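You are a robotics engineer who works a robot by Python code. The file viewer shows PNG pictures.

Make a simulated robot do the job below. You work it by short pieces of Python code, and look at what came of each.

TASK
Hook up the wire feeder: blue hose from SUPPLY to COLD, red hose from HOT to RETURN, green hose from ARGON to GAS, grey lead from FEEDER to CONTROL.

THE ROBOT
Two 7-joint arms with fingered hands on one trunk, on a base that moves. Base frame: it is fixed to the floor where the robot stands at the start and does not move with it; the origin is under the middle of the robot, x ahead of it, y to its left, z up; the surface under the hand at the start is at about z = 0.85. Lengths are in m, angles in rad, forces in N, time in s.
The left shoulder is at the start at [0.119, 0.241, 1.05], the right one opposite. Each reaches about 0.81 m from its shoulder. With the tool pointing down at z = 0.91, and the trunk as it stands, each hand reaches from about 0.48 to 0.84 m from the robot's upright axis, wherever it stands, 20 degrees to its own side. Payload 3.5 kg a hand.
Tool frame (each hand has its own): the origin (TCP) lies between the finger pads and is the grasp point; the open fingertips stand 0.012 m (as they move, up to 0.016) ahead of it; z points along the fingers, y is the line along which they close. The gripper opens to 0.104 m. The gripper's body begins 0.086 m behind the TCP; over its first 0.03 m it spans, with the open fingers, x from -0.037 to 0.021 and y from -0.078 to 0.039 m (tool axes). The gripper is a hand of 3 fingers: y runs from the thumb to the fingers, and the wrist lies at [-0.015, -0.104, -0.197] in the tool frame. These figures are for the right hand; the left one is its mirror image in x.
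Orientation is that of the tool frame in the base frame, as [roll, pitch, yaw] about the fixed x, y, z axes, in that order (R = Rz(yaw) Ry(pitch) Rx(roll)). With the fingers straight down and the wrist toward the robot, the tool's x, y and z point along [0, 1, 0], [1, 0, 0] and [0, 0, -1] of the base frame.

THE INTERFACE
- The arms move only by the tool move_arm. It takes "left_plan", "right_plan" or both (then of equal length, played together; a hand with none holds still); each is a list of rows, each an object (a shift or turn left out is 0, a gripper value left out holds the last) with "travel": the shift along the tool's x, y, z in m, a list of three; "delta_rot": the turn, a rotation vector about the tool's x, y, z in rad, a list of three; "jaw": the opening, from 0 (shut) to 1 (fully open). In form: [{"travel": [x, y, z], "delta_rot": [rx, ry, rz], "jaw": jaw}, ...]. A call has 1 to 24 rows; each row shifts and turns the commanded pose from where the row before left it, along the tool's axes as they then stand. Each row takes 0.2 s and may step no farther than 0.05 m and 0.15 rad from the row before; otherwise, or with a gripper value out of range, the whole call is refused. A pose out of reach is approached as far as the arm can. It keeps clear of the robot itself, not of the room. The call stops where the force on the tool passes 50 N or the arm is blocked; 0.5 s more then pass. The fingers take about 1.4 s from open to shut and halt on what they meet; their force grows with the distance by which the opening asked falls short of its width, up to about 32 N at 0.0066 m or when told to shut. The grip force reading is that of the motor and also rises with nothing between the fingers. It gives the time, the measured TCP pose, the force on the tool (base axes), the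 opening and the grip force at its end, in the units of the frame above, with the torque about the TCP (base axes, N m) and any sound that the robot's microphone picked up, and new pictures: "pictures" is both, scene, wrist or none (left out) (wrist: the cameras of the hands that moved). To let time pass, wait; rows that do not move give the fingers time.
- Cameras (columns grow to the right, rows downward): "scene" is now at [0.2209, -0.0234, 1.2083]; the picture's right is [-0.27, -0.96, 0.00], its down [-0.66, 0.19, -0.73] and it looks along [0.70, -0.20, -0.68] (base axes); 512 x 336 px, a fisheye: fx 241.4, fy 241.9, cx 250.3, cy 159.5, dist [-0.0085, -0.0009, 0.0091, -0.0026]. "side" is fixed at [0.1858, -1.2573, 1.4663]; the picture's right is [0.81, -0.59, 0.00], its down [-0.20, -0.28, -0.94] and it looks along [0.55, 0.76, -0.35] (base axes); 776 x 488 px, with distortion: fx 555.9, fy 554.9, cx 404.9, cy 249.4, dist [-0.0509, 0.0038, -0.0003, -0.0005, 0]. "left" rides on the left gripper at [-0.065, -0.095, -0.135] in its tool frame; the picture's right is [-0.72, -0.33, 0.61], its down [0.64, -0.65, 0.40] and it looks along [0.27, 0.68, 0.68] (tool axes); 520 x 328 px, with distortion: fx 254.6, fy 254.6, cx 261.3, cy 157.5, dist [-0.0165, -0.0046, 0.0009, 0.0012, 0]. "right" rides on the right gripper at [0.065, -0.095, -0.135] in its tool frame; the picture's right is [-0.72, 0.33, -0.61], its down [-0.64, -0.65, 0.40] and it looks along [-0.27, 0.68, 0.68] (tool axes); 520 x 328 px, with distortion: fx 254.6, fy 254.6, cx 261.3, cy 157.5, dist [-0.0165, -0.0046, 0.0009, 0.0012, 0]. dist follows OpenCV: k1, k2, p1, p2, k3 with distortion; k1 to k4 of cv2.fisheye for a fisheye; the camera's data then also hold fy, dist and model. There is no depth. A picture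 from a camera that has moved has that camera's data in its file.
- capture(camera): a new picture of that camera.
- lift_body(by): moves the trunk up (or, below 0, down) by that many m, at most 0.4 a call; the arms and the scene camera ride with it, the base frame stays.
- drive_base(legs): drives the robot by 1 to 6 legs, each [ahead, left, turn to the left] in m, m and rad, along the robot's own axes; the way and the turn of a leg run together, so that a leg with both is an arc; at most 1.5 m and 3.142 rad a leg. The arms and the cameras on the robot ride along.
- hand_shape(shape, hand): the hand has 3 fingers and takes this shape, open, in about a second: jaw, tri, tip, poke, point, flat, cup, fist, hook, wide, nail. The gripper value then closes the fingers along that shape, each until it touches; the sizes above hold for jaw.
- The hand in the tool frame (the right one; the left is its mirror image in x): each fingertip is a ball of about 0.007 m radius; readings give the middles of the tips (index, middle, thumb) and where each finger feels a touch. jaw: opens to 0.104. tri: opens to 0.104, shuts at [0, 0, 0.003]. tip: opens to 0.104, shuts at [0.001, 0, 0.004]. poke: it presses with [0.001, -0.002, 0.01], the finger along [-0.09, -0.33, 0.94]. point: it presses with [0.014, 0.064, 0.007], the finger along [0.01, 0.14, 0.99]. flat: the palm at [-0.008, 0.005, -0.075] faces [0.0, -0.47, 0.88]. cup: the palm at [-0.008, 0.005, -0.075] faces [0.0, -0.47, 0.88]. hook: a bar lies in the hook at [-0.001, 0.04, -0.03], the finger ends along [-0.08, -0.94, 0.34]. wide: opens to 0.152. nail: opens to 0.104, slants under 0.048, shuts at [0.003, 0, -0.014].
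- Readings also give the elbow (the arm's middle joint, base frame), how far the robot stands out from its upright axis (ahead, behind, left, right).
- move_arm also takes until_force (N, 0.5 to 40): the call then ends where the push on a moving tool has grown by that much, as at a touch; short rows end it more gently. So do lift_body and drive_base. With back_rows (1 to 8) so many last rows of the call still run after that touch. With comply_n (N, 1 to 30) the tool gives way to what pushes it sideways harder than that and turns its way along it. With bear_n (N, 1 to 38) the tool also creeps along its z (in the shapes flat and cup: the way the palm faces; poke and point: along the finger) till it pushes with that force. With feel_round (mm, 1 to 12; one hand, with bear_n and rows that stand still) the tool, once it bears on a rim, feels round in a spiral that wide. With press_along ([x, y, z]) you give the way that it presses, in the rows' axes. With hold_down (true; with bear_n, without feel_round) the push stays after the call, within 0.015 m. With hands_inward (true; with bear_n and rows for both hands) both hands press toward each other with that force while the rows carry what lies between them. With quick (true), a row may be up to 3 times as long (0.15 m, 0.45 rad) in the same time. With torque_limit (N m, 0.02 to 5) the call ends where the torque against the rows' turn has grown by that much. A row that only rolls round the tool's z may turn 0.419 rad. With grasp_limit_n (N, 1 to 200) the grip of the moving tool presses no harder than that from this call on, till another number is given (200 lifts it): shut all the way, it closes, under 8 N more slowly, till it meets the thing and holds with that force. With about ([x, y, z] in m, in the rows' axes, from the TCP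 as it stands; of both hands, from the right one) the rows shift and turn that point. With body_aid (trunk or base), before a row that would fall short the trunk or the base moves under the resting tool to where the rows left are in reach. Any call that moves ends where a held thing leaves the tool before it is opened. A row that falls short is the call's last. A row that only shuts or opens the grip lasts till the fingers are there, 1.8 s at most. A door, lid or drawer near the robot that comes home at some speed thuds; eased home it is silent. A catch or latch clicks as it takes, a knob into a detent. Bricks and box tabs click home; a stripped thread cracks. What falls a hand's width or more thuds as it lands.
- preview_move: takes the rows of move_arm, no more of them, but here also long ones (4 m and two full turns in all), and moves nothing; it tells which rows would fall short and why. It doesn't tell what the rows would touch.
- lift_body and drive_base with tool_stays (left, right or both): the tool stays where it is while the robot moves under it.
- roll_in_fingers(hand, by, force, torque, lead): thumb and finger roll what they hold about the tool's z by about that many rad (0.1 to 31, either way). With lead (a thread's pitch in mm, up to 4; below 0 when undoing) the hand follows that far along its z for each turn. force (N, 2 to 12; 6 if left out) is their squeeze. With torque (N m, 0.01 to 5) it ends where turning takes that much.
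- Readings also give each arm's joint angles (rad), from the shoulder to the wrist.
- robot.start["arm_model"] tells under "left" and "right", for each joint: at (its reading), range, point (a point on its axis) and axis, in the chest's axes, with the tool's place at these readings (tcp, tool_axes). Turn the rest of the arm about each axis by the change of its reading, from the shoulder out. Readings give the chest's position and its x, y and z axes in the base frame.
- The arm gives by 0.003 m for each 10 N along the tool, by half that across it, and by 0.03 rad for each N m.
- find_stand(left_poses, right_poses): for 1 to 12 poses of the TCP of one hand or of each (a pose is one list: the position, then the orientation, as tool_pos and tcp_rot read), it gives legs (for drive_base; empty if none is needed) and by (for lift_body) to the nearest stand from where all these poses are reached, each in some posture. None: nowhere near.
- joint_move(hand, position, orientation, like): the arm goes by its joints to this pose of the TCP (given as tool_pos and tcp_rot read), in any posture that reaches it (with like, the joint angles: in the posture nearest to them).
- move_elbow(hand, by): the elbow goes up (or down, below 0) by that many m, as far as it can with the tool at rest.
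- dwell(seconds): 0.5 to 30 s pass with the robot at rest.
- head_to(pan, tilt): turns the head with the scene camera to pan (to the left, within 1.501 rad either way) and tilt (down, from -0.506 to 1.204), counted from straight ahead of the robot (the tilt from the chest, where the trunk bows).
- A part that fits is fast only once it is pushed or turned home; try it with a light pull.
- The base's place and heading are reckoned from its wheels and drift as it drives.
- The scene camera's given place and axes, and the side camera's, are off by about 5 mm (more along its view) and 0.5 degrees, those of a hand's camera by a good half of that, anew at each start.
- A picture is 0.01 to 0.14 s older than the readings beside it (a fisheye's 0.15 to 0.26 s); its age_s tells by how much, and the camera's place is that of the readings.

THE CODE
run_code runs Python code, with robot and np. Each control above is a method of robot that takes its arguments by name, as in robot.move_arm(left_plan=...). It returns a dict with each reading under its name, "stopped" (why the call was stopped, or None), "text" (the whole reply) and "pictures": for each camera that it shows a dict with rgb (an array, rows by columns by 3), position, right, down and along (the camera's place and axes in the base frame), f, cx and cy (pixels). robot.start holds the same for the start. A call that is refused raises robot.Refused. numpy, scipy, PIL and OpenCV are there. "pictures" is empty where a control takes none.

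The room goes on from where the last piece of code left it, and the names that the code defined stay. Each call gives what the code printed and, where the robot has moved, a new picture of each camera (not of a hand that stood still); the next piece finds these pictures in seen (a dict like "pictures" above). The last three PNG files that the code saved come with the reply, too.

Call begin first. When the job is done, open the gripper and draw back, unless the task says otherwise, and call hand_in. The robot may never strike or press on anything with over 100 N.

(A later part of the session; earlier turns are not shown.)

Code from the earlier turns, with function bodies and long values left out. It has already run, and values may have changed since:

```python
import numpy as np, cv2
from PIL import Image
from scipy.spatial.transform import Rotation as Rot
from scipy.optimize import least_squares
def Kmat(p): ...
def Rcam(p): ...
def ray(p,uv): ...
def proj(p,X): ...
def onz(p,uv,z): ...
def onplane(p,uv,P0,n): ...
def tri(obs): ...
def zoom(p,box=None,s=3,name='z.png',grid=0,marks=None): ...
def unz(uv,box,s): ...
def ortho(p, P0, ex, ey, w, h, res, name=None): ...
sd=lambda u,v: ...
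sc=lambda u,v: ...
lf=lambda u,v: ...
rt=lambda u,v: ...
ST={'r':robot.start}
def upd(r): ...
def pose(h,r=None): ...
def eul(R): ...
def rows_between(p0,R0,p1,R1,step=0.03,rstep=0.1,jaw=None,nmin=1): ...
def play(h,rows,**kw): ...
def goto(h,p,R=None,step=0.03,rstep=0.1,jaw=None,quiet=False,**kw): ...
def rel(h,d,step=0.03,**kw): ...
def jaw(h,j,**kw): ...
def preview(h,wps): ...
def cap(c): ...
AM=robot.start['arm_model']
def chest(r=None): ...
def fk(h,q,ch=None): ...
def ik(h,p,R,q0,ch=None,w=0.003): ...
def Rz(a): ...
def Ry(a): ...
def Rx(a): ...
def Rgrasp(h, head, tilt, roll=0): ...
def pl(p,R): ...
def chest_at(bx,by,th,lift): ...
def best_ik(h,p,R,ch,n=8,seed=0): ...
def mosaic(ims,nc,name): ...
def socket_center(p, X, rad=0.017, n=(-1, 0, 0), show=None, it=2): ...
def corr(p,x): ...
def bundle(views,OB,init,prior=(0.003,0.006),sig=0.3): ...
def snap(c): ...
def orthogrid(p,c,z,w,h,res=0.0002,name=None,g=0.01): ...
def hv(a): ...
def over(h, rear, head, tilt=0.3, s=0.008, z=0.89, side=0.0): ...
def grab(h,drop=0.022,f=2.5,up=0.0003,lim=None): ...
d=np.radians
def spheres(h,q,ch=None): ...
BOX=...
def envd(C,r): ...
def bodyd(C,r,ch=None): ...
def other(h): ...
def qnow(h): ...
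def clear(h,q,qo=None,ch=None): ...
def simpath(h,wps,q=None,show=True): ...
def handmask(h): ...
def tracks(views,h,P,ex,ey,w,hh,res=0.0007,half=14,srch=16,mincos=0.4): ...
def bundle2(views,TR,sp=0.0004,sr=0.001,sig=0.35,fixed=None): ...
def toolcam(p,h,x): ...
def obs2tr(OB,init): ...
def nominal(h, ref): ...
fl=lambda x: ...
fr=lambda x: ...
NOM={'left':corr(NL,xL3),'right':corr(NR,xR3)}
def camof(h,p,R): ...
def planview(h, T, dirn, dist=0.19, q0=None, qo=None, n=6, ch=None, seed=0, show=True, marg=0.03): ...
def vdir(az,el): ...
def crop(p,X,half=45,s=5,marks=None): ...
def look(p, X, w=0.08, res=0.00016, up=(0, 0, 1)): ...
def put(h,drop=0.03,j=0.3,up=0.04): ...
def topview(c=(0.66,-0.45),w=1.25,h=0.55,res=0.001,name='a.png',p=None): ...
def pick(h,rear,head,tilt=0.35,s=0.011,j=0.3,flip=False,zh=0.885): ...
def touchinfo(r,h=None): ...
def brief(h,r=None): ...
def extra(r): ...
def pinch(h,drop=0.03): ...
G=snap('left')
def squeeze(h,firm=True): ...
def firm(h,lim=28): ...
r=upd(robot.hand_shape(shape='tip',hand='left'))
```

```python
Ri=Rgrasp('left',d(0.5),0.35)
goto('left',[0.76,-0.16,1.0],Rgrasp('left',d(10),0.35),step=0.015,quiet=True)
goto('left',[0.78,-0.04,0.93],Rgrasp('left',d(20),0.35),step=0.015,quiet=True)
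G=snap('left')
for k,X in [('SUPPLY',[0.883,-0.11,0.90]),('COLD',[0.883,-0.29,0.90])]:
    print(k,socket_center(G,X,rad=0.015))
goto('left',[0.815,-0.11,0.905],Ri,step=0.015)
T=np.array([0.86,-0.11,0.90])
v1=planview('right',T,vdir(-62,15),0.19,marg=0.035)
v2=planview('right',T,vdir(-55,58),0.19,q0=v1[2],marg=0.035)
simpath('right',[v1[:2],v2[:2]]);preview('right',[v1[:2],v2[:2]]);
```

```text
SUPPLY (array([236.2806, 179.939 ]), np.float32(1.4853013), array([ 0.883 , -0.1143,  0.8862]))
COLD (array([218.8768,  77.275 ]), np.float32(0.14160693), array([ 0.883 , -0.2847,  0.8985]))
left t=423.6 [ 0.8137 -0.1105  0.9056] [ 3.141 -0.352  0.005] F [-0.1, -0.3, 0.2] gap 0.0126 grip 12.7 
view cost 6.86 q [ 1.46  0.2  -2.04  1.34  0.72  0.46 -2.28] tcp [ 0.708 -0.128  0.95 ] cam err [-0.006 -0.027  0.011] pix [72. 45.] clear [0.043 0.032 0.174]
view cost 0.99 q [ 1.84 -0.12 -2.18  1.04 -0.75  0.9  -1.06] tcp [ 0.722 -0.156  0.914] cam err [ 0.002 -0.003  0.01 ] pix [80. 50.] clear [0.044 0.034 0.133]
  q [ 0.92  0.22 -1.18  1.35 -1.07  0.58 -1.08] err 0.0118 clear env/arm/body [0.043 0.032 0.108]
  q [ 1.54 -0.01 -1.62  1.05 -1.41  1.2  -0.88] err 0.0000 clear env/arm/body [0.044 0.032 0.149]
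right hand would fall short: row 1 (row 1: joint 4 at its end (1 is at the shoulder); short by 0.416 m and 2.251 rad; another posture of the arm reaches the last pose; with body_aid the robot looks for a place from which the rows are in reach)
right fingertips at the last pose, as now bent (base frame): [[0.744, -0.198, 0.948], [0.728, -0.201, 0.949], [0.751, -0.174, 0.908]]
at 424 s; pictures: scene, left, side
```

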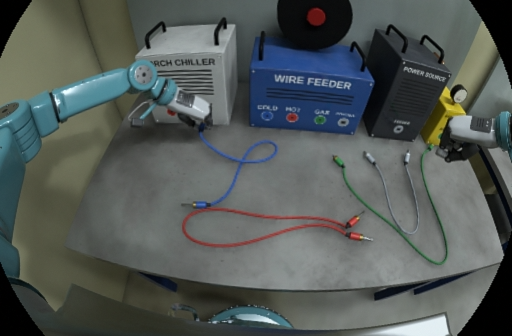

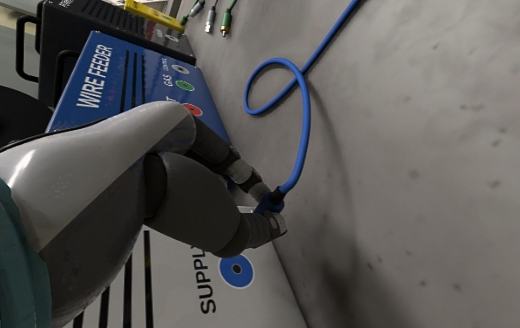

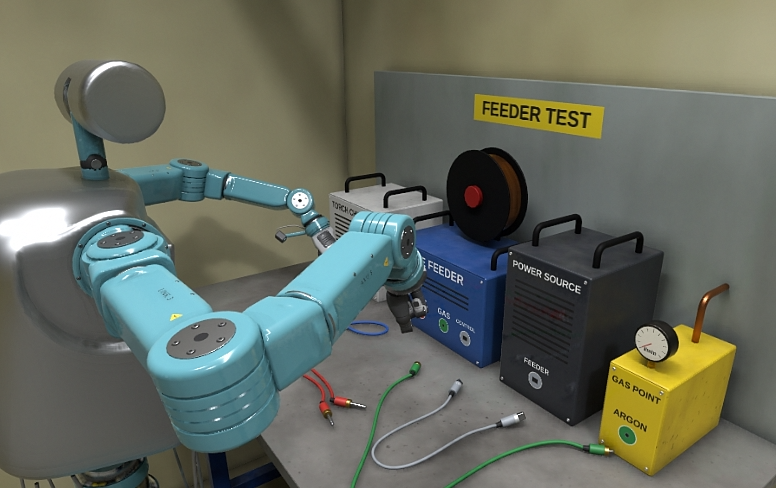

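```python
lib6=r'''
def planview(h,T,dirn,dist=0.2,q0=None,qo=None,n=8,ch=None,seed=0,show=True,marg=0.03,obst=(),zmin=0.90,wq=0.35,top=1):
    T=np.array(T,float);dirn=np.array(dirn,float);dirn/=np.linalg.norm(dirn);want=T+dirn*dist
    rg=np.array(AM[h]['range']);q0=qnow(h) if q0 is None else q0
    Co,ro=spheres(other(h),qnow(other(h)) if qo is None else qo,ch)
    if len(obst): Co=np.r_[Co,np.array(obst,float)];ro=np.r_[ro,[0.005]*len(obst)]
    Rn=Rcam(NOM[h]);pn=NOM[h]['position'];sg=1 if h=='right' else -1
    def f(q):
        p,R,_=fk(h,q,ch);c=p+R@pn;v=(R@Rn).T@(T-c);v/=np.linalg.norm(v)
        ax=sg*np.arctan2(v[0],v[2]);ay=np.arctan2(v[1],v[2])
        C,r=spheres(h,q,ch)
        da=(np.linalg.norm(C[:,None]-Co[None],axis=2)-r[:,None]-ro[None]).min(1)
        e=c-want;ea=np.dot(e,dirn)
        return np.r_[(e-ea*dirn)/0.015,ea/0.02,max(0,ax+0.28)*40,max(0,-0.62-ax)*40,max(0,abs(ay)-0.38)*40,
            np.maximum(0,marg+0.005-envd(C,r))/0.003,np.maximum(0,zmin-(C[:,2]-r))/0.003,np.maximum(0,marg-da)/0.003,np.maximum(0,0.04-bodyd(C,r,ch)[[0,1,2,3,4,5,6,10,11,12,13,14,15]])/0.003,
            np.maximum(0,0.25-(q-rg[:,0]))*8,np.maximum(0,0.25-(rg[:,1]-q))*8,max(0,0.6-q[3])*8,(q-q0)*wq]
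    rs=np.random.RandomState(seed);out=[]
    for i in range(n):
        qi=np.clip(q0+(i>0)*rs.randn(7)*[.3,.3,.5,.3,.9,.7,1.2],rg[:,0]+.05,rg[:,1]-.05)
        s=least_squares(f,qi,bounds=(rg[:,0],rg[:,1]),max_nfev=40,xtol=1e-3,ftol=1e-3);out.append((s.cost,s.x))
    out.sort(key=lambda a:a[0]);res=[]
    for c,q in out[:top]:
        p,R,_=fk(h,q,ch);cam=camof(h,p,R);e=cam['position']-T;dd=np.linalg.norm(e)
        if show: print('view %.1f'%c,'q',q.round(2),'tcp',p.round(3),'dist %.3f az %.0f el %.0f'%(dd,np.degrees(np.arctan2(e[1],-e[0])),np.degrees(np.arcsin(e[2]/dd))),'pix',proj(cam,T).round(),'clear',np.round(clear(h,q,qo,ch),3))
        res.append((p,R,q))
    return res[0] if top==1 else res
def jclear(h,qa,qb,n=12):
    m=np.array([clear(h,qa+(qb-qa)*t) for t in np.linspace(0,1,n)]);return m.min(0).round(3)
def jmove(h,q):
    p,R,_=fk(h,q)
    r=upd(robot.joint_move(hand=h,position=[float(v) for v in p],orientation=[float(v) for v in eul(R)],like=[float(v) for v in q]));extra(r);brief(h);print('   q',r[h+'_joint angles']);return r
def jrows(h,qa,qb,step=0.03,rstep=0.1):
    # Cartesian rows that follow the joint-space line
    p0,R0=pose(h);rows=[];n=max(2,int(np.abs(qb-qa).max()/0.02));last=(p0,R0)
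    for t in np.linspace(0,1,n+1)[1:]:
        p,R,_=fk(h,qa+(qb-qa)*t)
        if t==1 or np.linalg.norm(p-last[0])>step or np.linalg.norm(Rot.from_matrix(last[1].T@R).as_rotvec())>rstep:
            rows+=rows_between(last[0],last[1],p,R,0.049,0.149);last=(p,R)
    return rows
'''
open('lib6.py','w').write(lib6); exec(lib6)
G=snap('left');u,s,XS=socket_center(G,onplane(G,(236,270),[0.883,0,0],[1,0,0]),rad=0.015);print(u,s,XS)
T=np.array([0.86,XS[1],0.90])
ob=[[0.80,-0.10,0.9],[0.77,-0.10,0.9],[0.75,-0.13,0.89],[0.74,-0.17,0.88],[0.75,-0.22,0.88],[0.78,-0.27,0.88]]
qn=np.array([1.4,0.3,-1.4,1.5,0.6,-0.5,-0.3])
a=planview('right',T,vdir(-65,15),0.20,q0=qn,obst=ob,top=3,n=10)
b=planview('right',T,vdir(-55,58),0.20,q0=qn,obst=ob,top=3,n=10)
print(qnow('right'))
```

```text
[236.1419 268.5054] 1.1627023 [ 0.883  -0.1011  0.8955]
view 0.7 q [ 1.1   0.17 -1.2   1.34 -0.38  0.09 -0.31] tcp [ 0.835 -0.145  1.043] dist 0.221 az -63 el 16 pix [90. 60.] clear [0.035 0.03  0.149]
view 1.0 q [ 1.12  0.18 -1.26  1.36  1.04  0.07 -1.69] tcp [ 0.836 -0.147  1.042] dist 0.220 az -62 el 15 pix [94. 56.] clear [0.034 0.03  0.152]
view 1.3 q [ 1.15  0.2  -1.27  1.38 -0.07 -0.01 -0.63] tcp [ 0.835 -0.148  1.04 ] dist 0.229 az -64 el 17 pix [115.  57.] clear [0.035 0.03  0.157]
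view 1.4 q [ 1.89 -0.06 -2.16  1.27 -0.86  0.68 -0.73] tcp [ 0.71  -0.134  0.928] dist 0.222 az -53 el 54 pix [81. 57.] clear [0.057 0.029 0.135]
view 1.6 q [ 1.38  0.06 -1.37  1.14  0.99 -1.08  1.87] tcp [ 0.813 -0.185  0.915] dist 0.231 az -53 el 57 pix [153. 160.] clear [0.035 0.03  0.154]
view 7.7 q [ 1.55  0.02 -1.48  1.39  1.47 -1.09 -2.89] tcp [ 0.71  -0.106  0.986] dist 0.267 az -51 el 54 pix [ 77. 102.] clear [0.102 0.029 0.153]
[ 1.794  1.616 -1.489  2.168  1.63  -0.99  -0.496]
at 424 s; pictures: none, as the robot has not moved
```

```python
pa,Ra,qa=a[0]
qa0,e=ik('right',pa+[-0.08,-0.14,0.03],Ra,qa);print(qa0.round(2),e,jclear('right',qnow('right'),qa0),jclear('right',qa0,qa))
if jclear('right',qnow('right'),qa0).min()>0.04:
    jmove('right',qa0)
    simpath('right',[(pa,Ra)]);preview('right',[(pa,Ra)])
    r=goto('right',pa,Ra,step=0.02);print(r['right_joint angles']);brief('left')
    VA=snap('right');VL=snap('left')
    Image.fromarray(look(VA,[0.85,-0.105,0.90],w=0.13,res=0.00013)).save('a.png')
```

```text
[ 1.03  0.72 -1.19  1.98 -0.31 -0.03 -0.24] 4.700697131544311e-05 [0.051 0.16  0.178] [0.035 0.03  0.149]
right t=426.6 [ 0.7537 -0.2846  1.0731] [0.101 1.456 0.575] F [0.4, 0.1, -0.8] gap 0.0001 grip 0.2 
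   q [1.018, 0.716, -1.182, 1.979, -0.176, -0.024, -0.384]
  q [ 1.11  0.16 -1.21  1.32 -0.23  0.09 -0.45] err 0.0000 clear env/arm/body [0.035 0.028 0.148]
every row is in reach
right fingertips at the last pose, as now bent (base frame): [[0.787, -0.175, 1.03], [0.788, -0.177, 1.046], [0.812, -0.136, 1.021]]
right t=428.8 [ 0.8351 -0.1428  1.042 ] [0.12  1.456 0.592] F [0.1, -0.8, -0.1] gap 0.0001 grip 0.0 
[1.101, 0.164, -1.206, 1.321, -0.243, 0.093, -0.447]
left t=428.8 [ 0.8137 -0.1104  0.9058] [ 3.141 -0.352  0.006] F [0.4, 0.2, -0.4] gap 0.0126 grip 12.5
at 429 s; pictures: scene, right, side, a.png
```

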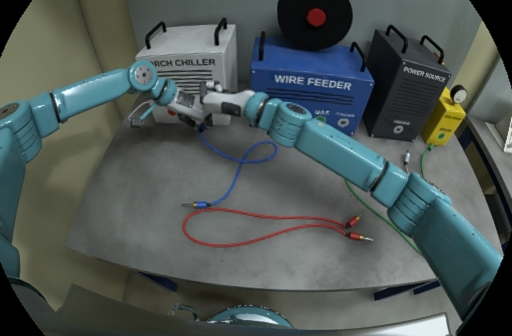

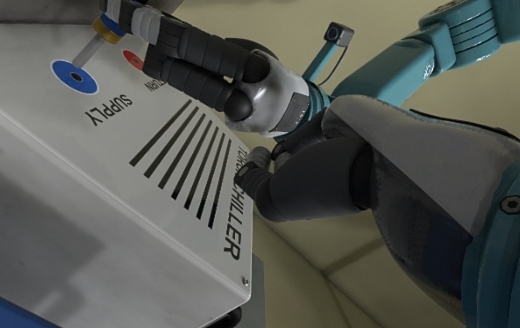

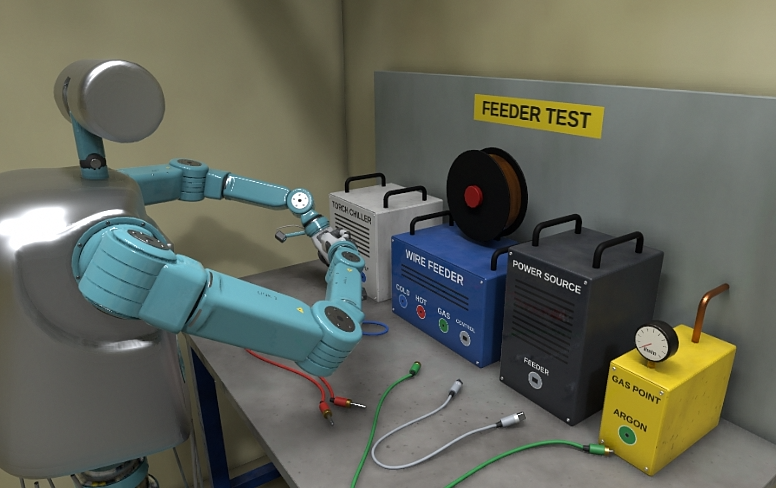

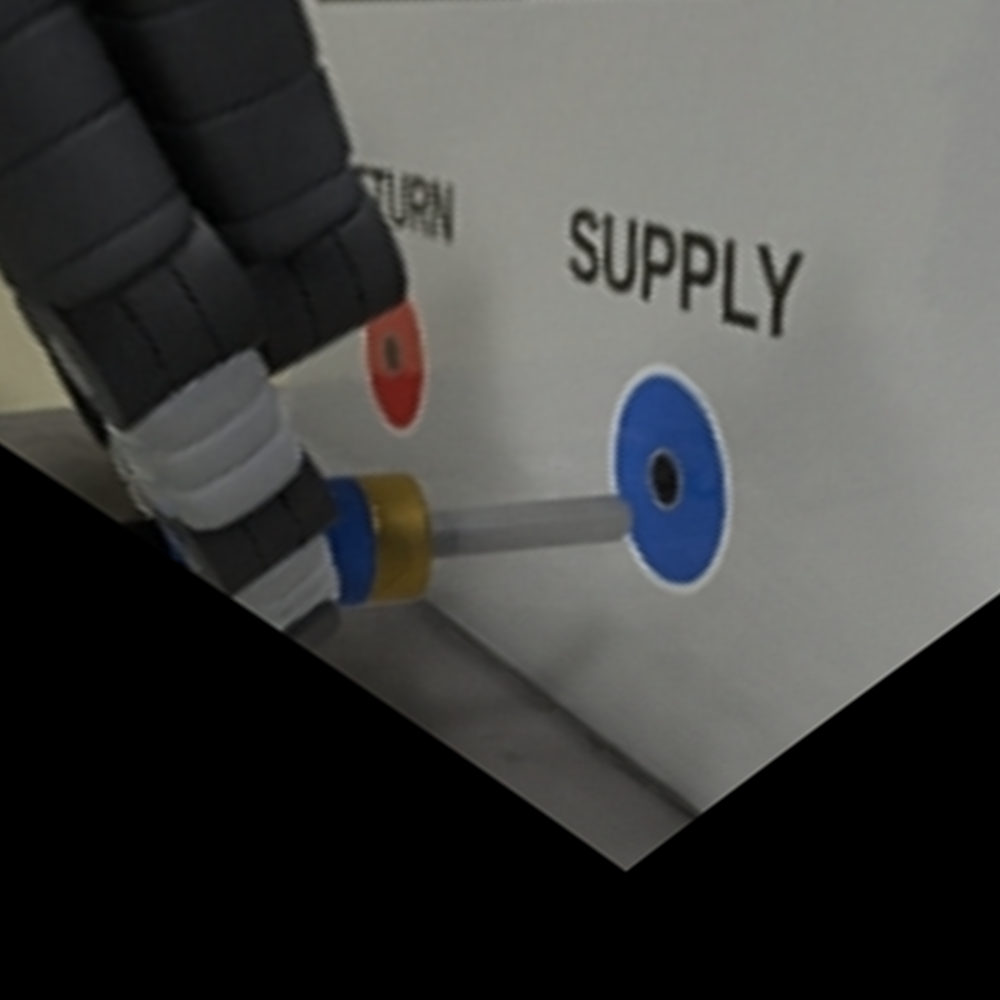

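```python
lib7=r'''
class LV:
    def __init__(s,p,X,w=0.09,res=0.00013,hh=None):
        s.p=p;s.X=np.array(X,float);a=s.X-p['position'];a/=np.linalg.norm(a);s.ex=np.cross(a,[0,0,1.]);s.ex/=np.linalg.norm(s.ex);s.ey=np.cross(a,s.ex);s.a=a;s.res=res
        s.im=ortho(p,s.X,s.ex,s.ey,w,hh or w,res);s.H,s.W=s.im.shape[:2]
    def pix(s,u,v): return (s.p,proj(s.p,s.X+(u-s.W/2)*s.res*s.ex+(v-s.H/2)*s.res*s.ey))
    def to(s,X):
        X=np.atleast_2d(X);c=s.p['position'];D=X-c;Y=c+D*(np.dot(s.X-c,s.a)/(D@s.a))[:,None]-s.X
        return np.c_[Y@s.ex/s.res+s.W/2,Y@s.ey/s.res+s.H/2]
    def img(s,curves=(),gain=True,ticks=True):
        im=s.im.copy()
        if gain:
            hi=np.percentile(im[im.sum(2)>0],99.5);im=(255*np.clip(im/hi,0,1)**0.8).astype(np.uint8)
        for C,col in curves:
            for u,v in s.to(C): cv2.circle(im,(int(round(u)),int(round(v))),1,col,-1)
        if ticks:
            for x in range(50,s.W,50):
                cv2.line(im,(x,0),(x,6),(255,255,0),1)
                if x%100==0: cv2.putText(im,str(x),(x-12,18),0,.4,(255,255,0),1)
            for y in range(50,s.H,50):
                cv2.line(im,(0,y),(6,y),(255,255,0),1)
                if y%100==0: cv2.putText(im,str(y),(8,y+4),0,.4,(255,255,0),1)
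        return im
def circ(c,a,r,n=28):
    a=np.array(a,float);a/=np.linalg.norm(a);e1=np.cross(a,[0,0,1.]);e1/=np.linalg.norm(e1);e2=np.cross(a,e1);t=np.linspace(0,2*np.pi,n,endpoint=False)
    return np.array(c)+r*(np.cos(t)[:,None]*e1+np.sin(t)[:,None]*e2)
def ringfit(p,X,rad=0.0148,it=4,srch=0.004):
    # fit the socket ring's bright rim in the panel plane; robust to occlusion
    X=np.array(X,float);res=0.0002;ex=np.array([0,-1,0.]);ey=np.array([0,0,-1.])
    for k in range(it):
        im=ortho(p,X,ex,ey,0.056,0.056,res).astype(np.float32);c=im.shape[0]/2
        g=cv2.GaussianBlur(im.min(2),(0,0),1.5)
        t=np.linspace(0,2*np.pi,90,endpoint=False);sr=srch if k<2 else 0.0015
        rr=np.arange(rad-sr,rad+sr,res/2)/res
        sm=lambda o:cv2.remap(g,(c+np.outer(np.cos(t),rr+o)).astype(np.float32),(c+np.outer(np.sin(t),rr+o)).astype(np.float32),cv2.INTER_LINEAR)
        P=sm(0)-0.7*sm(-7)-0.3*sm(7);j=P.argmax(1);w=P.max(1);ok=(j>0)&(j<len(rr)-1)&(w>0.3*np.percentile(w,75))
        pts=np.c_[np.cos(t)*rr[j],np.sin(t)*rr[j]][ok]*res
        s=least_squares(lambda x:(np.linalg.norm(pts-x[:2],axis=1)-x[2])/0.0002,[0,0,rad],loss='cauchy',x_scale=0.001)
        X=X+ex*s.x[0]+ey*s.x[1];rad=float(np.clip(s.x[2],0.013,0.0175))
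    return proj(p,X),X,rad,int((np.abs(s.fun)<2).sum())
'''
open('lib7.py','w').write(lib7); exec(lib7)
L1=LV(VA,[0.85,-0.105,0.90],w=0.13)
Xs=onplane(*L1.pix(664,478),[0.883,0,0],[1,0,0]);print(Xs)
ua=ringfit(VA,Xs);print(ua)
ul=ringfit(VL,onplane(VL,(236,270),[0.883,0,0],[1,0,0]));print(ul)
print(tri([(VA,ua[0]),(VL,ul[0])]))
T=np.array([0.845,-0.105,0.90])
for az,el in [(-70,45),(-35,20),(-45,45),(-35,40)]:
    v=planview('right',T,vdir(az,el),0.22,obst=ob,n=1,wq=0.6);print('   path',jclear('right',qnow('right'),v[2]))
```

```text
[ 0.883  -0.0907  0.8956]
(array([75.691, 76.829]), array([ 0.883 , -0.0914,  0.8956]), 0.016334886116423874, 78)
(array([236.0733, 267.9004]), array([ 0.883 , -0.1014,  0.8957]), 0.015650922352018818, 70)
(array([ 0.8785, -0.0992,  0.8982]), array([ 0. ,  0.3,  0.3, -0.1]))
view 3.4 q [ 1.75  0.11 -1.84  1.26 -0.    0.11  0.04] tcp [ 0.833 -0.117  1.071] dist 0.246 az -70 el 37 pix [80. 55.] clear [0.035 0.029 0.161]
   path [0.035 0.006 0.148]
view 0.6 q [ 0.9   0.04 -0.95  1.53 -0.11 -0.53 -0.06] tcp [ 0.834 -0.167  1.02 ] dist 0.234 az -38 el 21 pix [ 82. 157.] clear [0.035 0.029 0.106]
   path [0.03  0.027 0.106]
view 3.0 q [ 1.54  0.01 -1.46  1.38  0.47 -0.66 -0.58] tcp [ 0.837 -0.117  1.08 ] dist 0.260 az -47 el 41 pix [81. 57.] clear [0.034 0.029 0.153]
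   path [0.021 0.027 0.148]
view 2.1 q [ 1.29 -0.08 -1.24  1.42  0.06 -0.94 -0.44] tcp [ 0.837 -0.134  1.073] dist 0.253 az -36 el 37 pix [81. 57.] clear [0.034 0.029 0.134]
   path [0.015 0.027 0.134]
at 429 s; pictures: none, as the robot has not moved
```

```python
def setpanel(x):
    for i in [1,2,4,5]:
        lo,hi=BOX[i];BOX[i]=((x,lo[1],lo[2]),hi)
setpanel(0.878)
pb,Rb,qb=planview('right',T,vdir(-35,40),0.22,obst=ob,n=1,wq=0.6)
def via(h,pb,Rb,off):
    p0,R0=pose(h);Rm=R0@Rot.from_rotvec(0.5*Rot.from_matrix(R0.T@Rb).as_rotvec()).as_matrix()
    return [((p0+pb)/2+np.array(off),Rm),(pb,Rb)]
w=via('right',pb,Rb,[-0.025,-0.025,0.01]);simpath('right',w)
for x in w: r=goto('right',*x,step=0.02,quiet=True)
brief('right');brief('left');print(r['right_joint angles'])
VB=snap('right')
C=[0.85,-0.105,0.90]
L1=LV(VA,C,w=0.09);L2=LV(VB,C,w=0.09)
mosaic([L1.img(),L2.img()],2,'a.png')
```

```text
view 2.4 q [ 1.29 -0.07 -1.24  1.44  0.06 -0.94 -0.46] tcp [ 0.833 -0.133  1.075] dist 0.256 az -36 el 36 pix [81. 57.] clear [0.034 0.029 0.134]
  q [ 1.2   0.21 -1.3   1.68 -0.05 -0.57 -0.43] err 0.0000 clear env/arm/body [0.045 0.038 0.157]
  q [ 1.31 -0.06 -1.27  1.44  0.07 -0.94 -0.42] err 0.0000 clear env/arm/body [0.034 0.029 0.136]
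right t=431.4 [ 0.8328 -0.1335  1.0745] [-2.831  1.322 -2.899] F [0.2, 0.3, -0.8] gap 0.0001 grip 0.0 
left t=431.4 [ 0.8137 -0.1105  0.9057] [ 3.141 -0.352  0.006] F [0.3, -0.7, -0.5] gap 0.0126 grip 12.9 
[1.365, -0.047, -1.342, 1.449, 0.075, -0.937, -0.344]
at 431 s; pictures: scene, right, side, a.png
```

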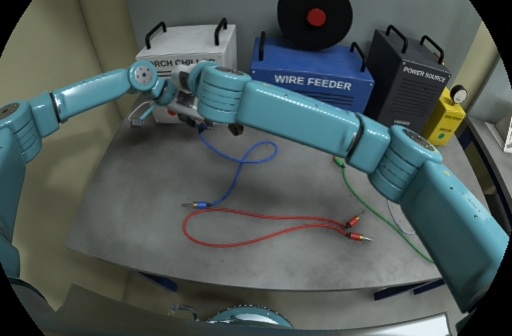

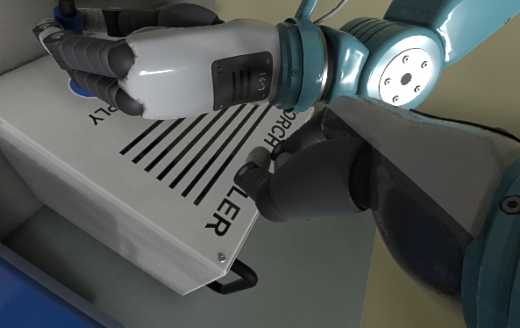

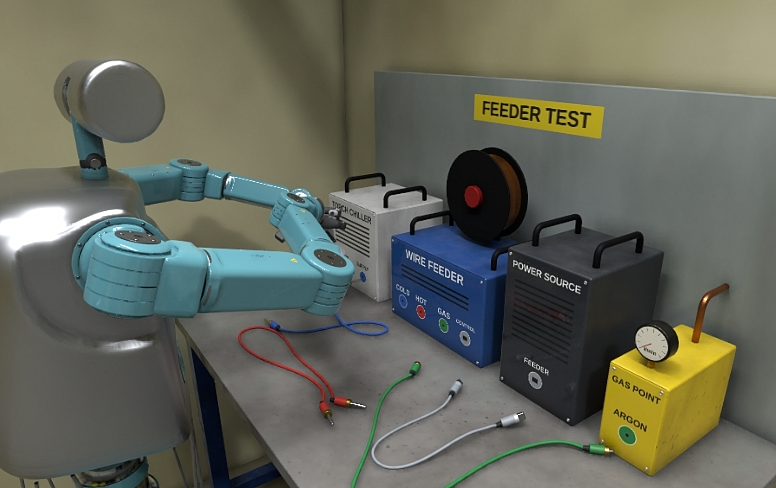

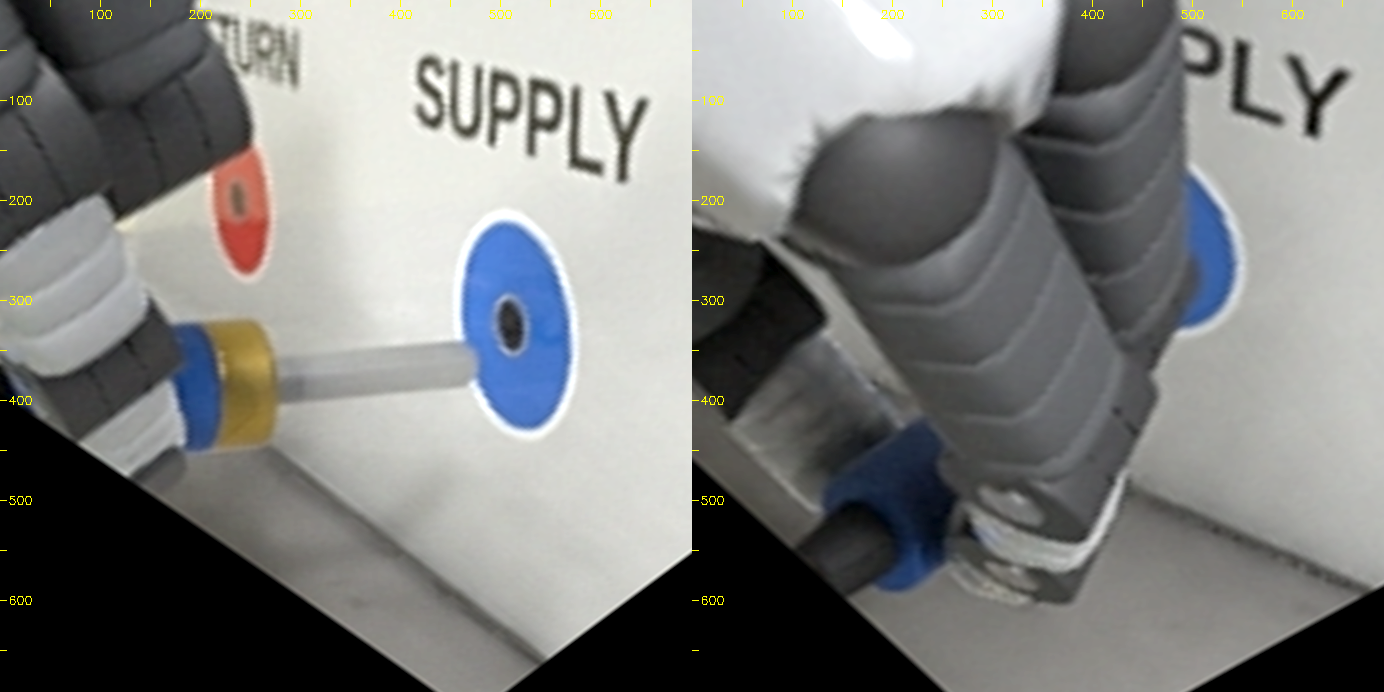

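```python
w=via('right',pa,Ra,[-0.025,-0.025,0.01])
for x in w: r=goto('right',*x,step=0.02,quiet=True)
pl_,Rl_=pose('left');ft=np.array(ST['r']['left_fingertips']);pc=pl_+Rl_@((ft[0]+ft[2])/2);print('pinch centre',pc)
tipX=onplane(*L1.pix(479,363),pc,Rl_[:,1]);colX=onplane(*L1.pix(260,384),pc,Rl_[:,1])
ax=tipX-colX;print(tipX,colX,np.linalg.norm(ax),'pitch',np.degrees(np.arcsin(ax[2]/np.linalg.norm(ax))))
print('axis height at the pinch',colX[2]+(pc[0]-colX[0])*ax[2]/ax[0])
print(ringfit(VB,[0.8785,-0.0992,0.8982]))
```

```text
pinch centre [ 0.8133 -0.1098  0.9015]
[ 0.8673 -0.1094  0.8967] [ 0.8361 -0.1096  0.898 ] 0.03125829667056512 pitch -2.289510645006637
axis height at the pinch 0.8988924667253994
(array([89.1552, 84.1228]), array([ 0.8785, -0.1031,  0.9011]), 0.015258605557312076, 34)
at 434 s; pictures: scene, right, side
```

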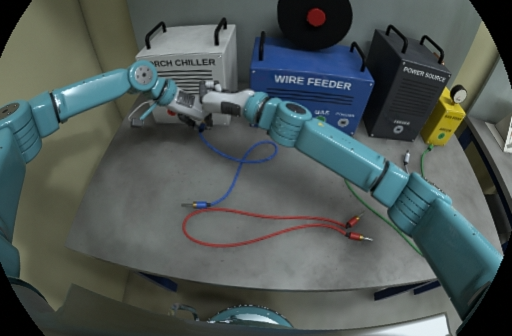

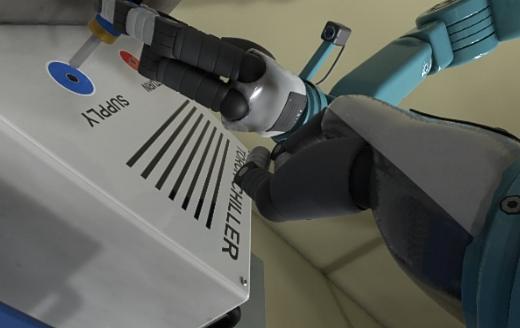

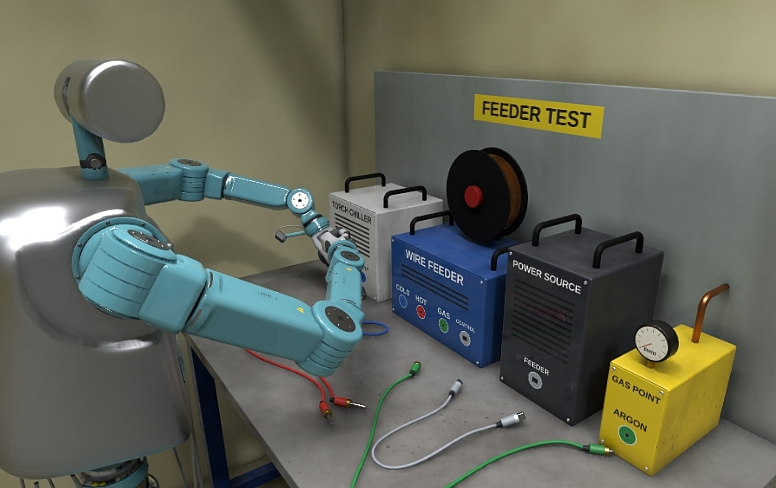

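```python
VA=snap('right');VL=snap('left')
print(VA['position'],VL['position'])
def plugcurves(rear,ax,R=0.0078,Lb=0.0245,Lc=0.030,Lt=0.057,rp=0.003):
    ax=np.array(ax,float);ax/=np.linalg.norm(ax);rear=np.array(rear,float)
    return [(circ(rear-ax*0.009,ax,0.0035,14),(255,255,0)),(circ(rear,ax,R),(255,0,255)),(circ(rear+ax*Lb,ax,R),(255,0,255)),(circ(rear+ax*Lc,ax,R),(255,0,0)),(circ(rear+ax*Lt,ax,rp,14),(255,0,0))]
cv_=plugcurves(pc+[-0.011,0,-0.002],[1,0,0])+[(circ([0.8785,-0.0992,0.8982],[1,0,0],0.0155),(0,255,0))]
ftw=pl_+ft@Rl_.T
L1=LV(VA,[0.845,-0.105,0.90],w=0.10,res=0.00014);L3=LV(VL,[0.835,-0.105,0.90],w=0.10,res=0.00014)
mosaic([L1.img(cv_+[(ftw[[0,2]],(0,255,255))]),L3.img(cv_+[(ftw[[0,2]],(0,255,255))])],2,'a.png')
```

```text
[ 0.7647 -0.2892  0.9607] [ 0.7061 -0.0108  1.0075]
at 434 s; pictures: a.png
```

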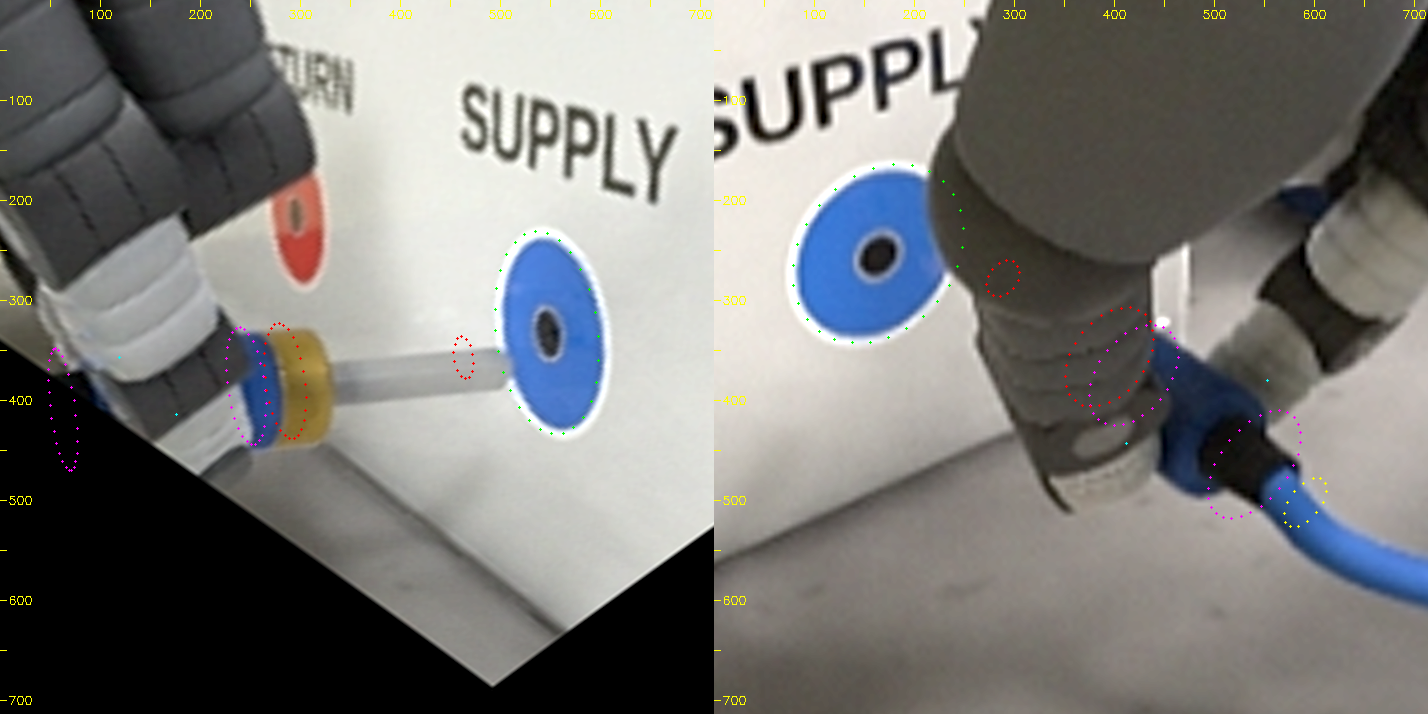

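```python
print('rear',onplane(*L3.pix(496,445),[0.8072,0,0],[1,0,0]),'tail',onplane(*L3.pix(556,478),[0.7982,0,0],[1,0,0]))
def shift(h,dp=(0,0,0),rv=(0,0,0),about=None,n=None,step=0.004,**kw):
    # relative move in base axes from the commanded pose; turn about a world point
    p0,R0=pose(h);Rw=Rot.from_rotvec(rv).as_matrix();c=p0 if about is None else np.array(about,float)
    p1=c+Rw@(p0-c)+np.array(dp,float)
    r=play(h,rows_between(p0,R0,p1,Rw@R0,step,0.05,nmin=n or 1),**kw);brief(h);return r
shift('left',[0.003,0.0102,0.0015],[0,-d(2.3),0],about=[0.867,-0.1094,0.8967])
r=shift('left',[0.005,0,0],step=0.002,until_force=1.5)
VA=snap('right');SX=np.array([0.8785,-0.0992,0.8982])
L1=LV(VA,SX-[0.015,0,0],w=0.07,res=0.0001)
u=ringfit(VA,SX,rad=0.0155);print(u)
Image.fromarray(L1.img([(u[1]+np.outer(np.arange(0,0.04,0.002),[-1,0,0]),(255,0,0))])).save('a.png')
```

```text
rear [ 0.8072 -0.1065  0.9011] tail [ 0.7982 -0.1084  0.9007]
left t=435.4 [ 0.8184 -0.0994  0.9049] [-3.137 -0.394  0.003] F [0.7, 0.7, -0.9] gap 0.0127 grip 12.3 
left t=436.7 [ 0.8235 -0.0998  0.9044] [-3.137 -0.394  0.003] F [0.5, 0.0, -0.1] gap 0.0127 grip 12.5 
(array([71.3866, 78.1307]), array([ 0.8785, -0.1025,  0.8994]), 0.015394275600480461, 80)
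at 437 s; pictures: scene, left, side, a.png
```

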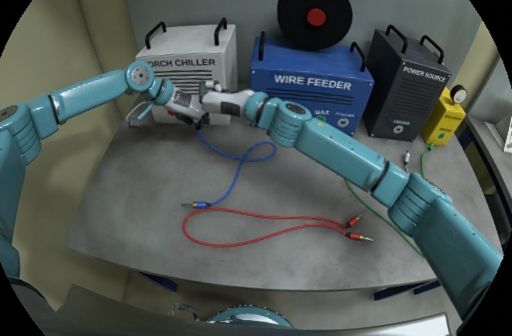

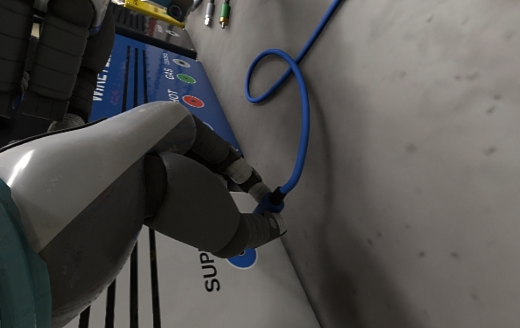

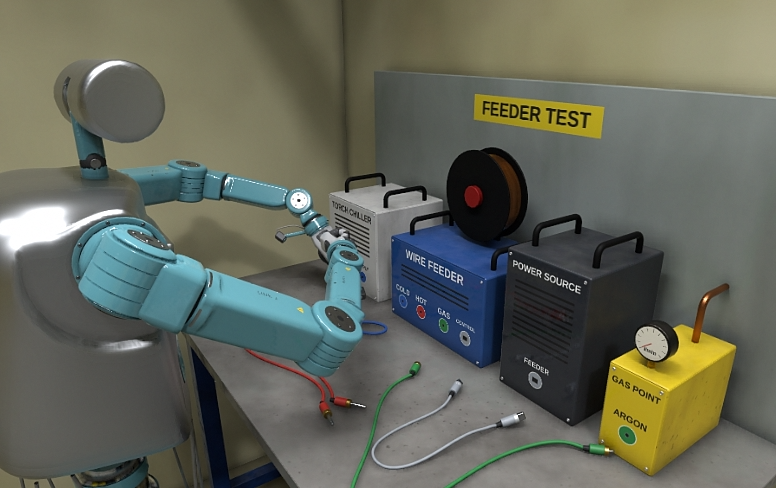

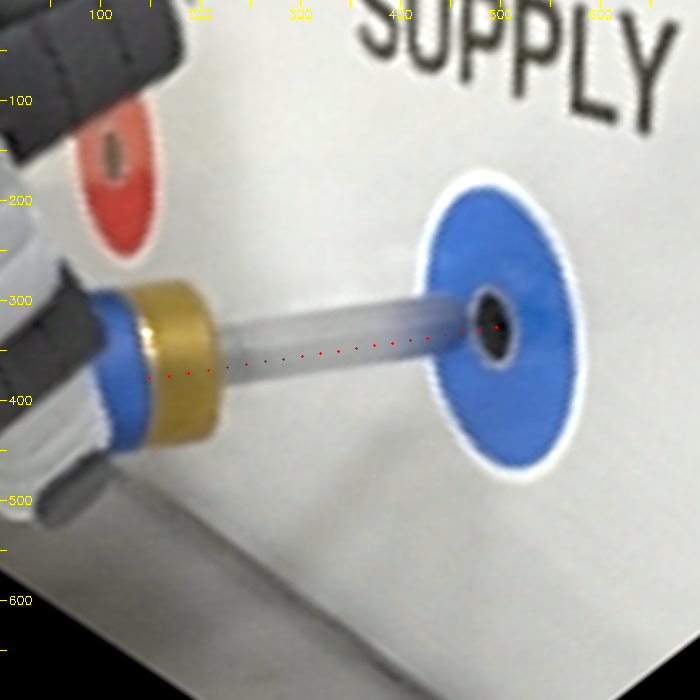

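```python
def sideview(h,SX,back=0.015,w=0.07,res=0.0001,fit=True,curves=()):
    V=snap(h);L=LV(V,np.array(SX)-[back,0,0],w=w,res=res,hh=w*0.7)
    X=ringfit(V,SX,rad=0.0155)[1] if fit else np.array(SX)
    return L,X,L.img([(X+np.outer(np.arange(0,0.04,0.002),[-1,0,0]),(255,0,0))]+list(curves))
shift('left',[0,0,-0.0009])
r=shift('left',[0.010,0,0],step=0.001,until_force=2.5)
L1,X1,im=sideview('right',SX);Image.fromarray(im).save('a.png')
```

```text
left t=437.0 [ 0.8235 -0.0999  0.9044] [-3.137 -0.394  0.003] F [-0.5, 0.7, 0.2] gap 0.0127 grip 12.6 
left t=439.3 [ 0.8322 -0.1002  0.9047] [-3.137 -0.394  0.003] F [0.0, -0.2, -0.2] gap 0.0127 grip 12.4
at 439 s; pictures: scene, left, side, a.png
```

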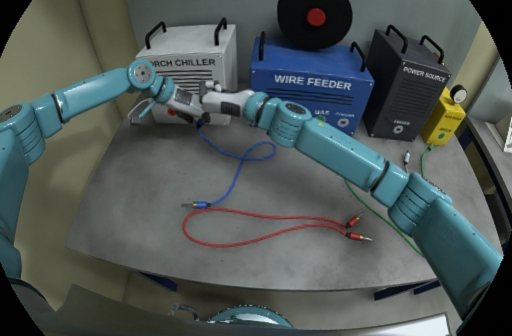

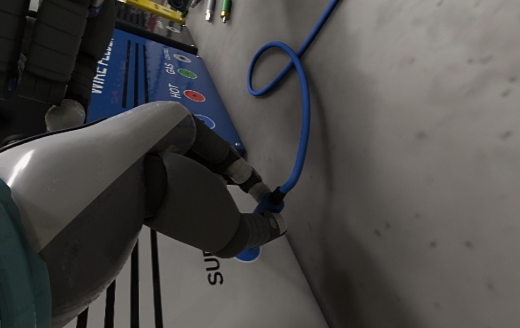

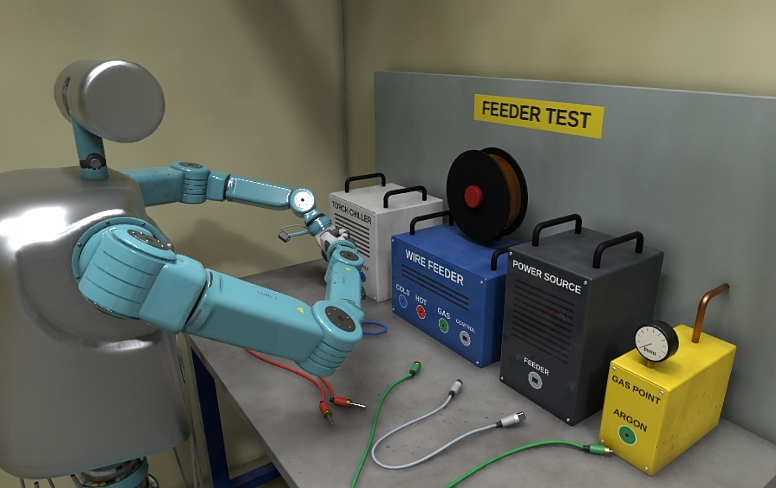

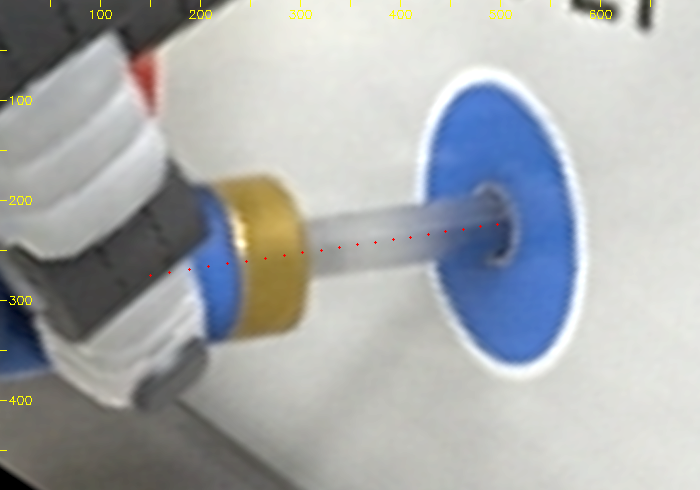

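```python
r=shift('left',[0.028,0,0],step=0.002,until_force=10);touchinfo(r,'left')
L1,X1,im=sideview('right',SX);Image.fromarray(im).save('a.png')
```

```text
>> stopped in row 11 (left hand): force
left t=442.0 [ 0.8473 -0.1016  0.9019] [-3.136 -0.39   0.001] F [-3.6, -0.3, 0.9] gap 0.0108 grip 28.5 STOP
    ['left_touch: [[-0.0018, 0.0085, 0.0034], -, [-0.0015, -0.008, 0.0023]]']
at 442 s; pictures: scene, left, side, a.png
```

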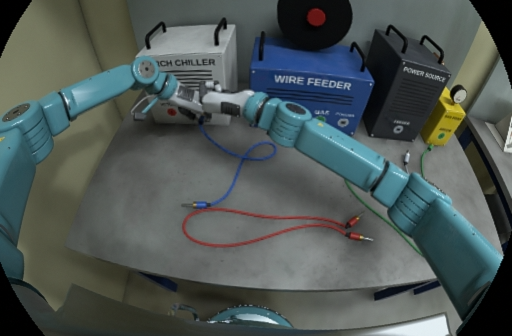

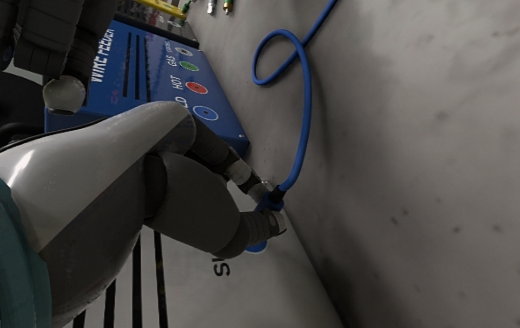

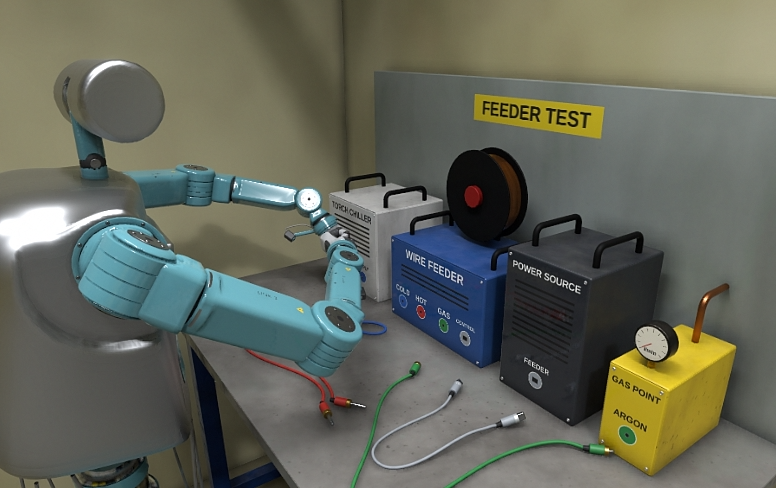

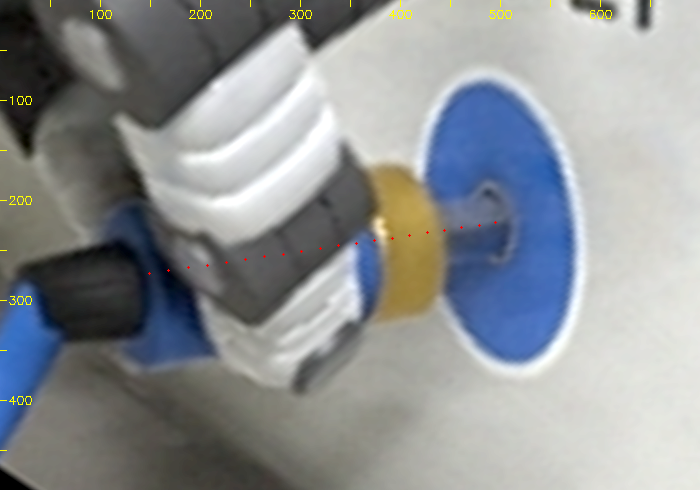

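```python
shift('left',[0,0.001,0.0015])
r=shift('left',[0.014,0,0],step=0.001,until_force=18);touchinfo(r,'left');print(r['left_joint angles'])
L1,X1,im=sideview('right',SX);Image.fromarray(im).save('a.png')
```

```text
left t=442.5 [ 0.8457 -0.1004  0.9038] [-3.137 -0.386 -0.001] F [-2.1, -1.4, -2.3] gap 0.0107 grip 27.9 
left t=445.6 [ 0.856  -0.1003  0.9038] [-3.135 -0.381 -0.005] F [-10.2, -0.3, -0.5] gap 0.0106 grip 28.3 
    ['left_touch: [[-0.0006, 0.0075, 0.0027], -, [-0.0012, -0.0076, 0.0026]]']
[1.525, 0.62, -1.611, 1.091, 2.075, -0.838, -1.503]
at 446 s; pictures: scene, left, side, a.png
```

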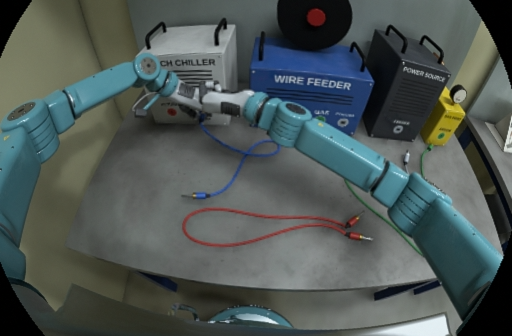

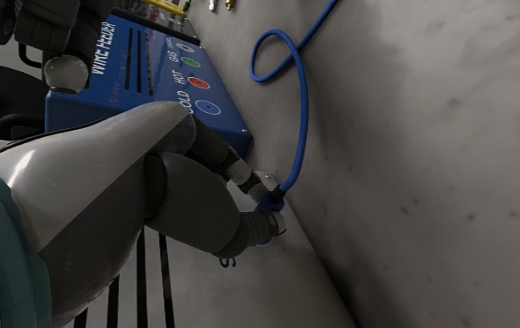

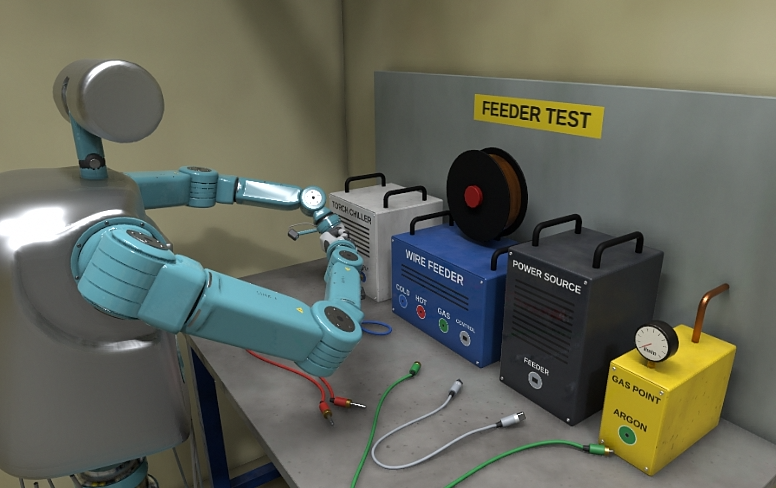

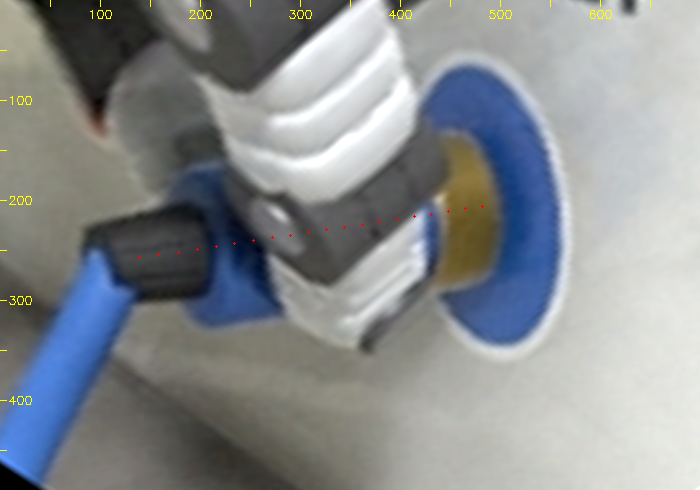

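```python
def ext(r):
    return [l for l in r['text'].split('\n') if 'heard' in l or 'sound' in l]
ims=[]
r=shift('left',[0.004,0,0],step=0.001,until_force=9);print(ext(r))
ims.append(sideview('right',SX)[2])
for i in range(8):
    r=play('left',rows_between(*pose('left'),pose('left')[0]+[-0.001,0,0],pose('left')[1])+[{},{}]);brief('left')
    if r['left_contact_force'][0]>2.0: break
ims.append(sideview('right',SX)[2])
mosaic(ims,2,'a.png')
```

```text
>> heard: snap
left t=446.8 [ 0.859  -0.1008  0.9041] [-3.136 -0.377 -0.005] F [-15.0, -2.0, -1.0] gap 0.0106 grip 28.4 
['heard: snap']
left t=447.5 [ 0.859  -0.1009  0.9041] [-3.136 -0.377 -0.005] F [-14.4, -1.3, -0.4] gap 0.0107 grip 27.2 
left t=448.2 [ 0.8592 -0.1007  0.9042] [-3.14  -0.38  -0.002] F [-12.0, -1.5, -1.4] gap 0.0108 grip 27.6 
left t=448.9 [ 0.8591 -0.1006  0.9042] [-3.14  -0.382 -0.002] F [-9.2, -1.5, -1.1] gap 0.0108 grip 28.3 
left t=449.6 [ 0.8588 -0.1006  0.9042] [-3.138 -0.384  0.   ] F [-8.0, -0.8, -2.1] gap 0.0108 grip 28.0 
left t=450.3 [ 0.8585 -0.1005  0.9041] [-3.137 -0.385  0.002] F [-6.1, -1.6, -2.1] gap 0.0108 grip 28.1 
left t=451.0 [ 0.8575 -0.0999  0.9025] [-3.137 -0.385  0.002] F [-4.3, -2.1, -1.4] gap 0.0108 grip 27.9 
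left t=451.7 [ 0.8571 -0.0997  0.9024] [-3.137 -0.386  0.004] F [-1.2, -2.9, -2.8] gap 0.0108 grip 28.5 
left t=452.4 [ 0.8571 -0.0996  0.9025] [-3.139 -0.39   0.003] F [-0.7, -3.9, -3.7] gap 0.0108 grip 28.2
at 452 s; pictures: scene, side, a.png
```

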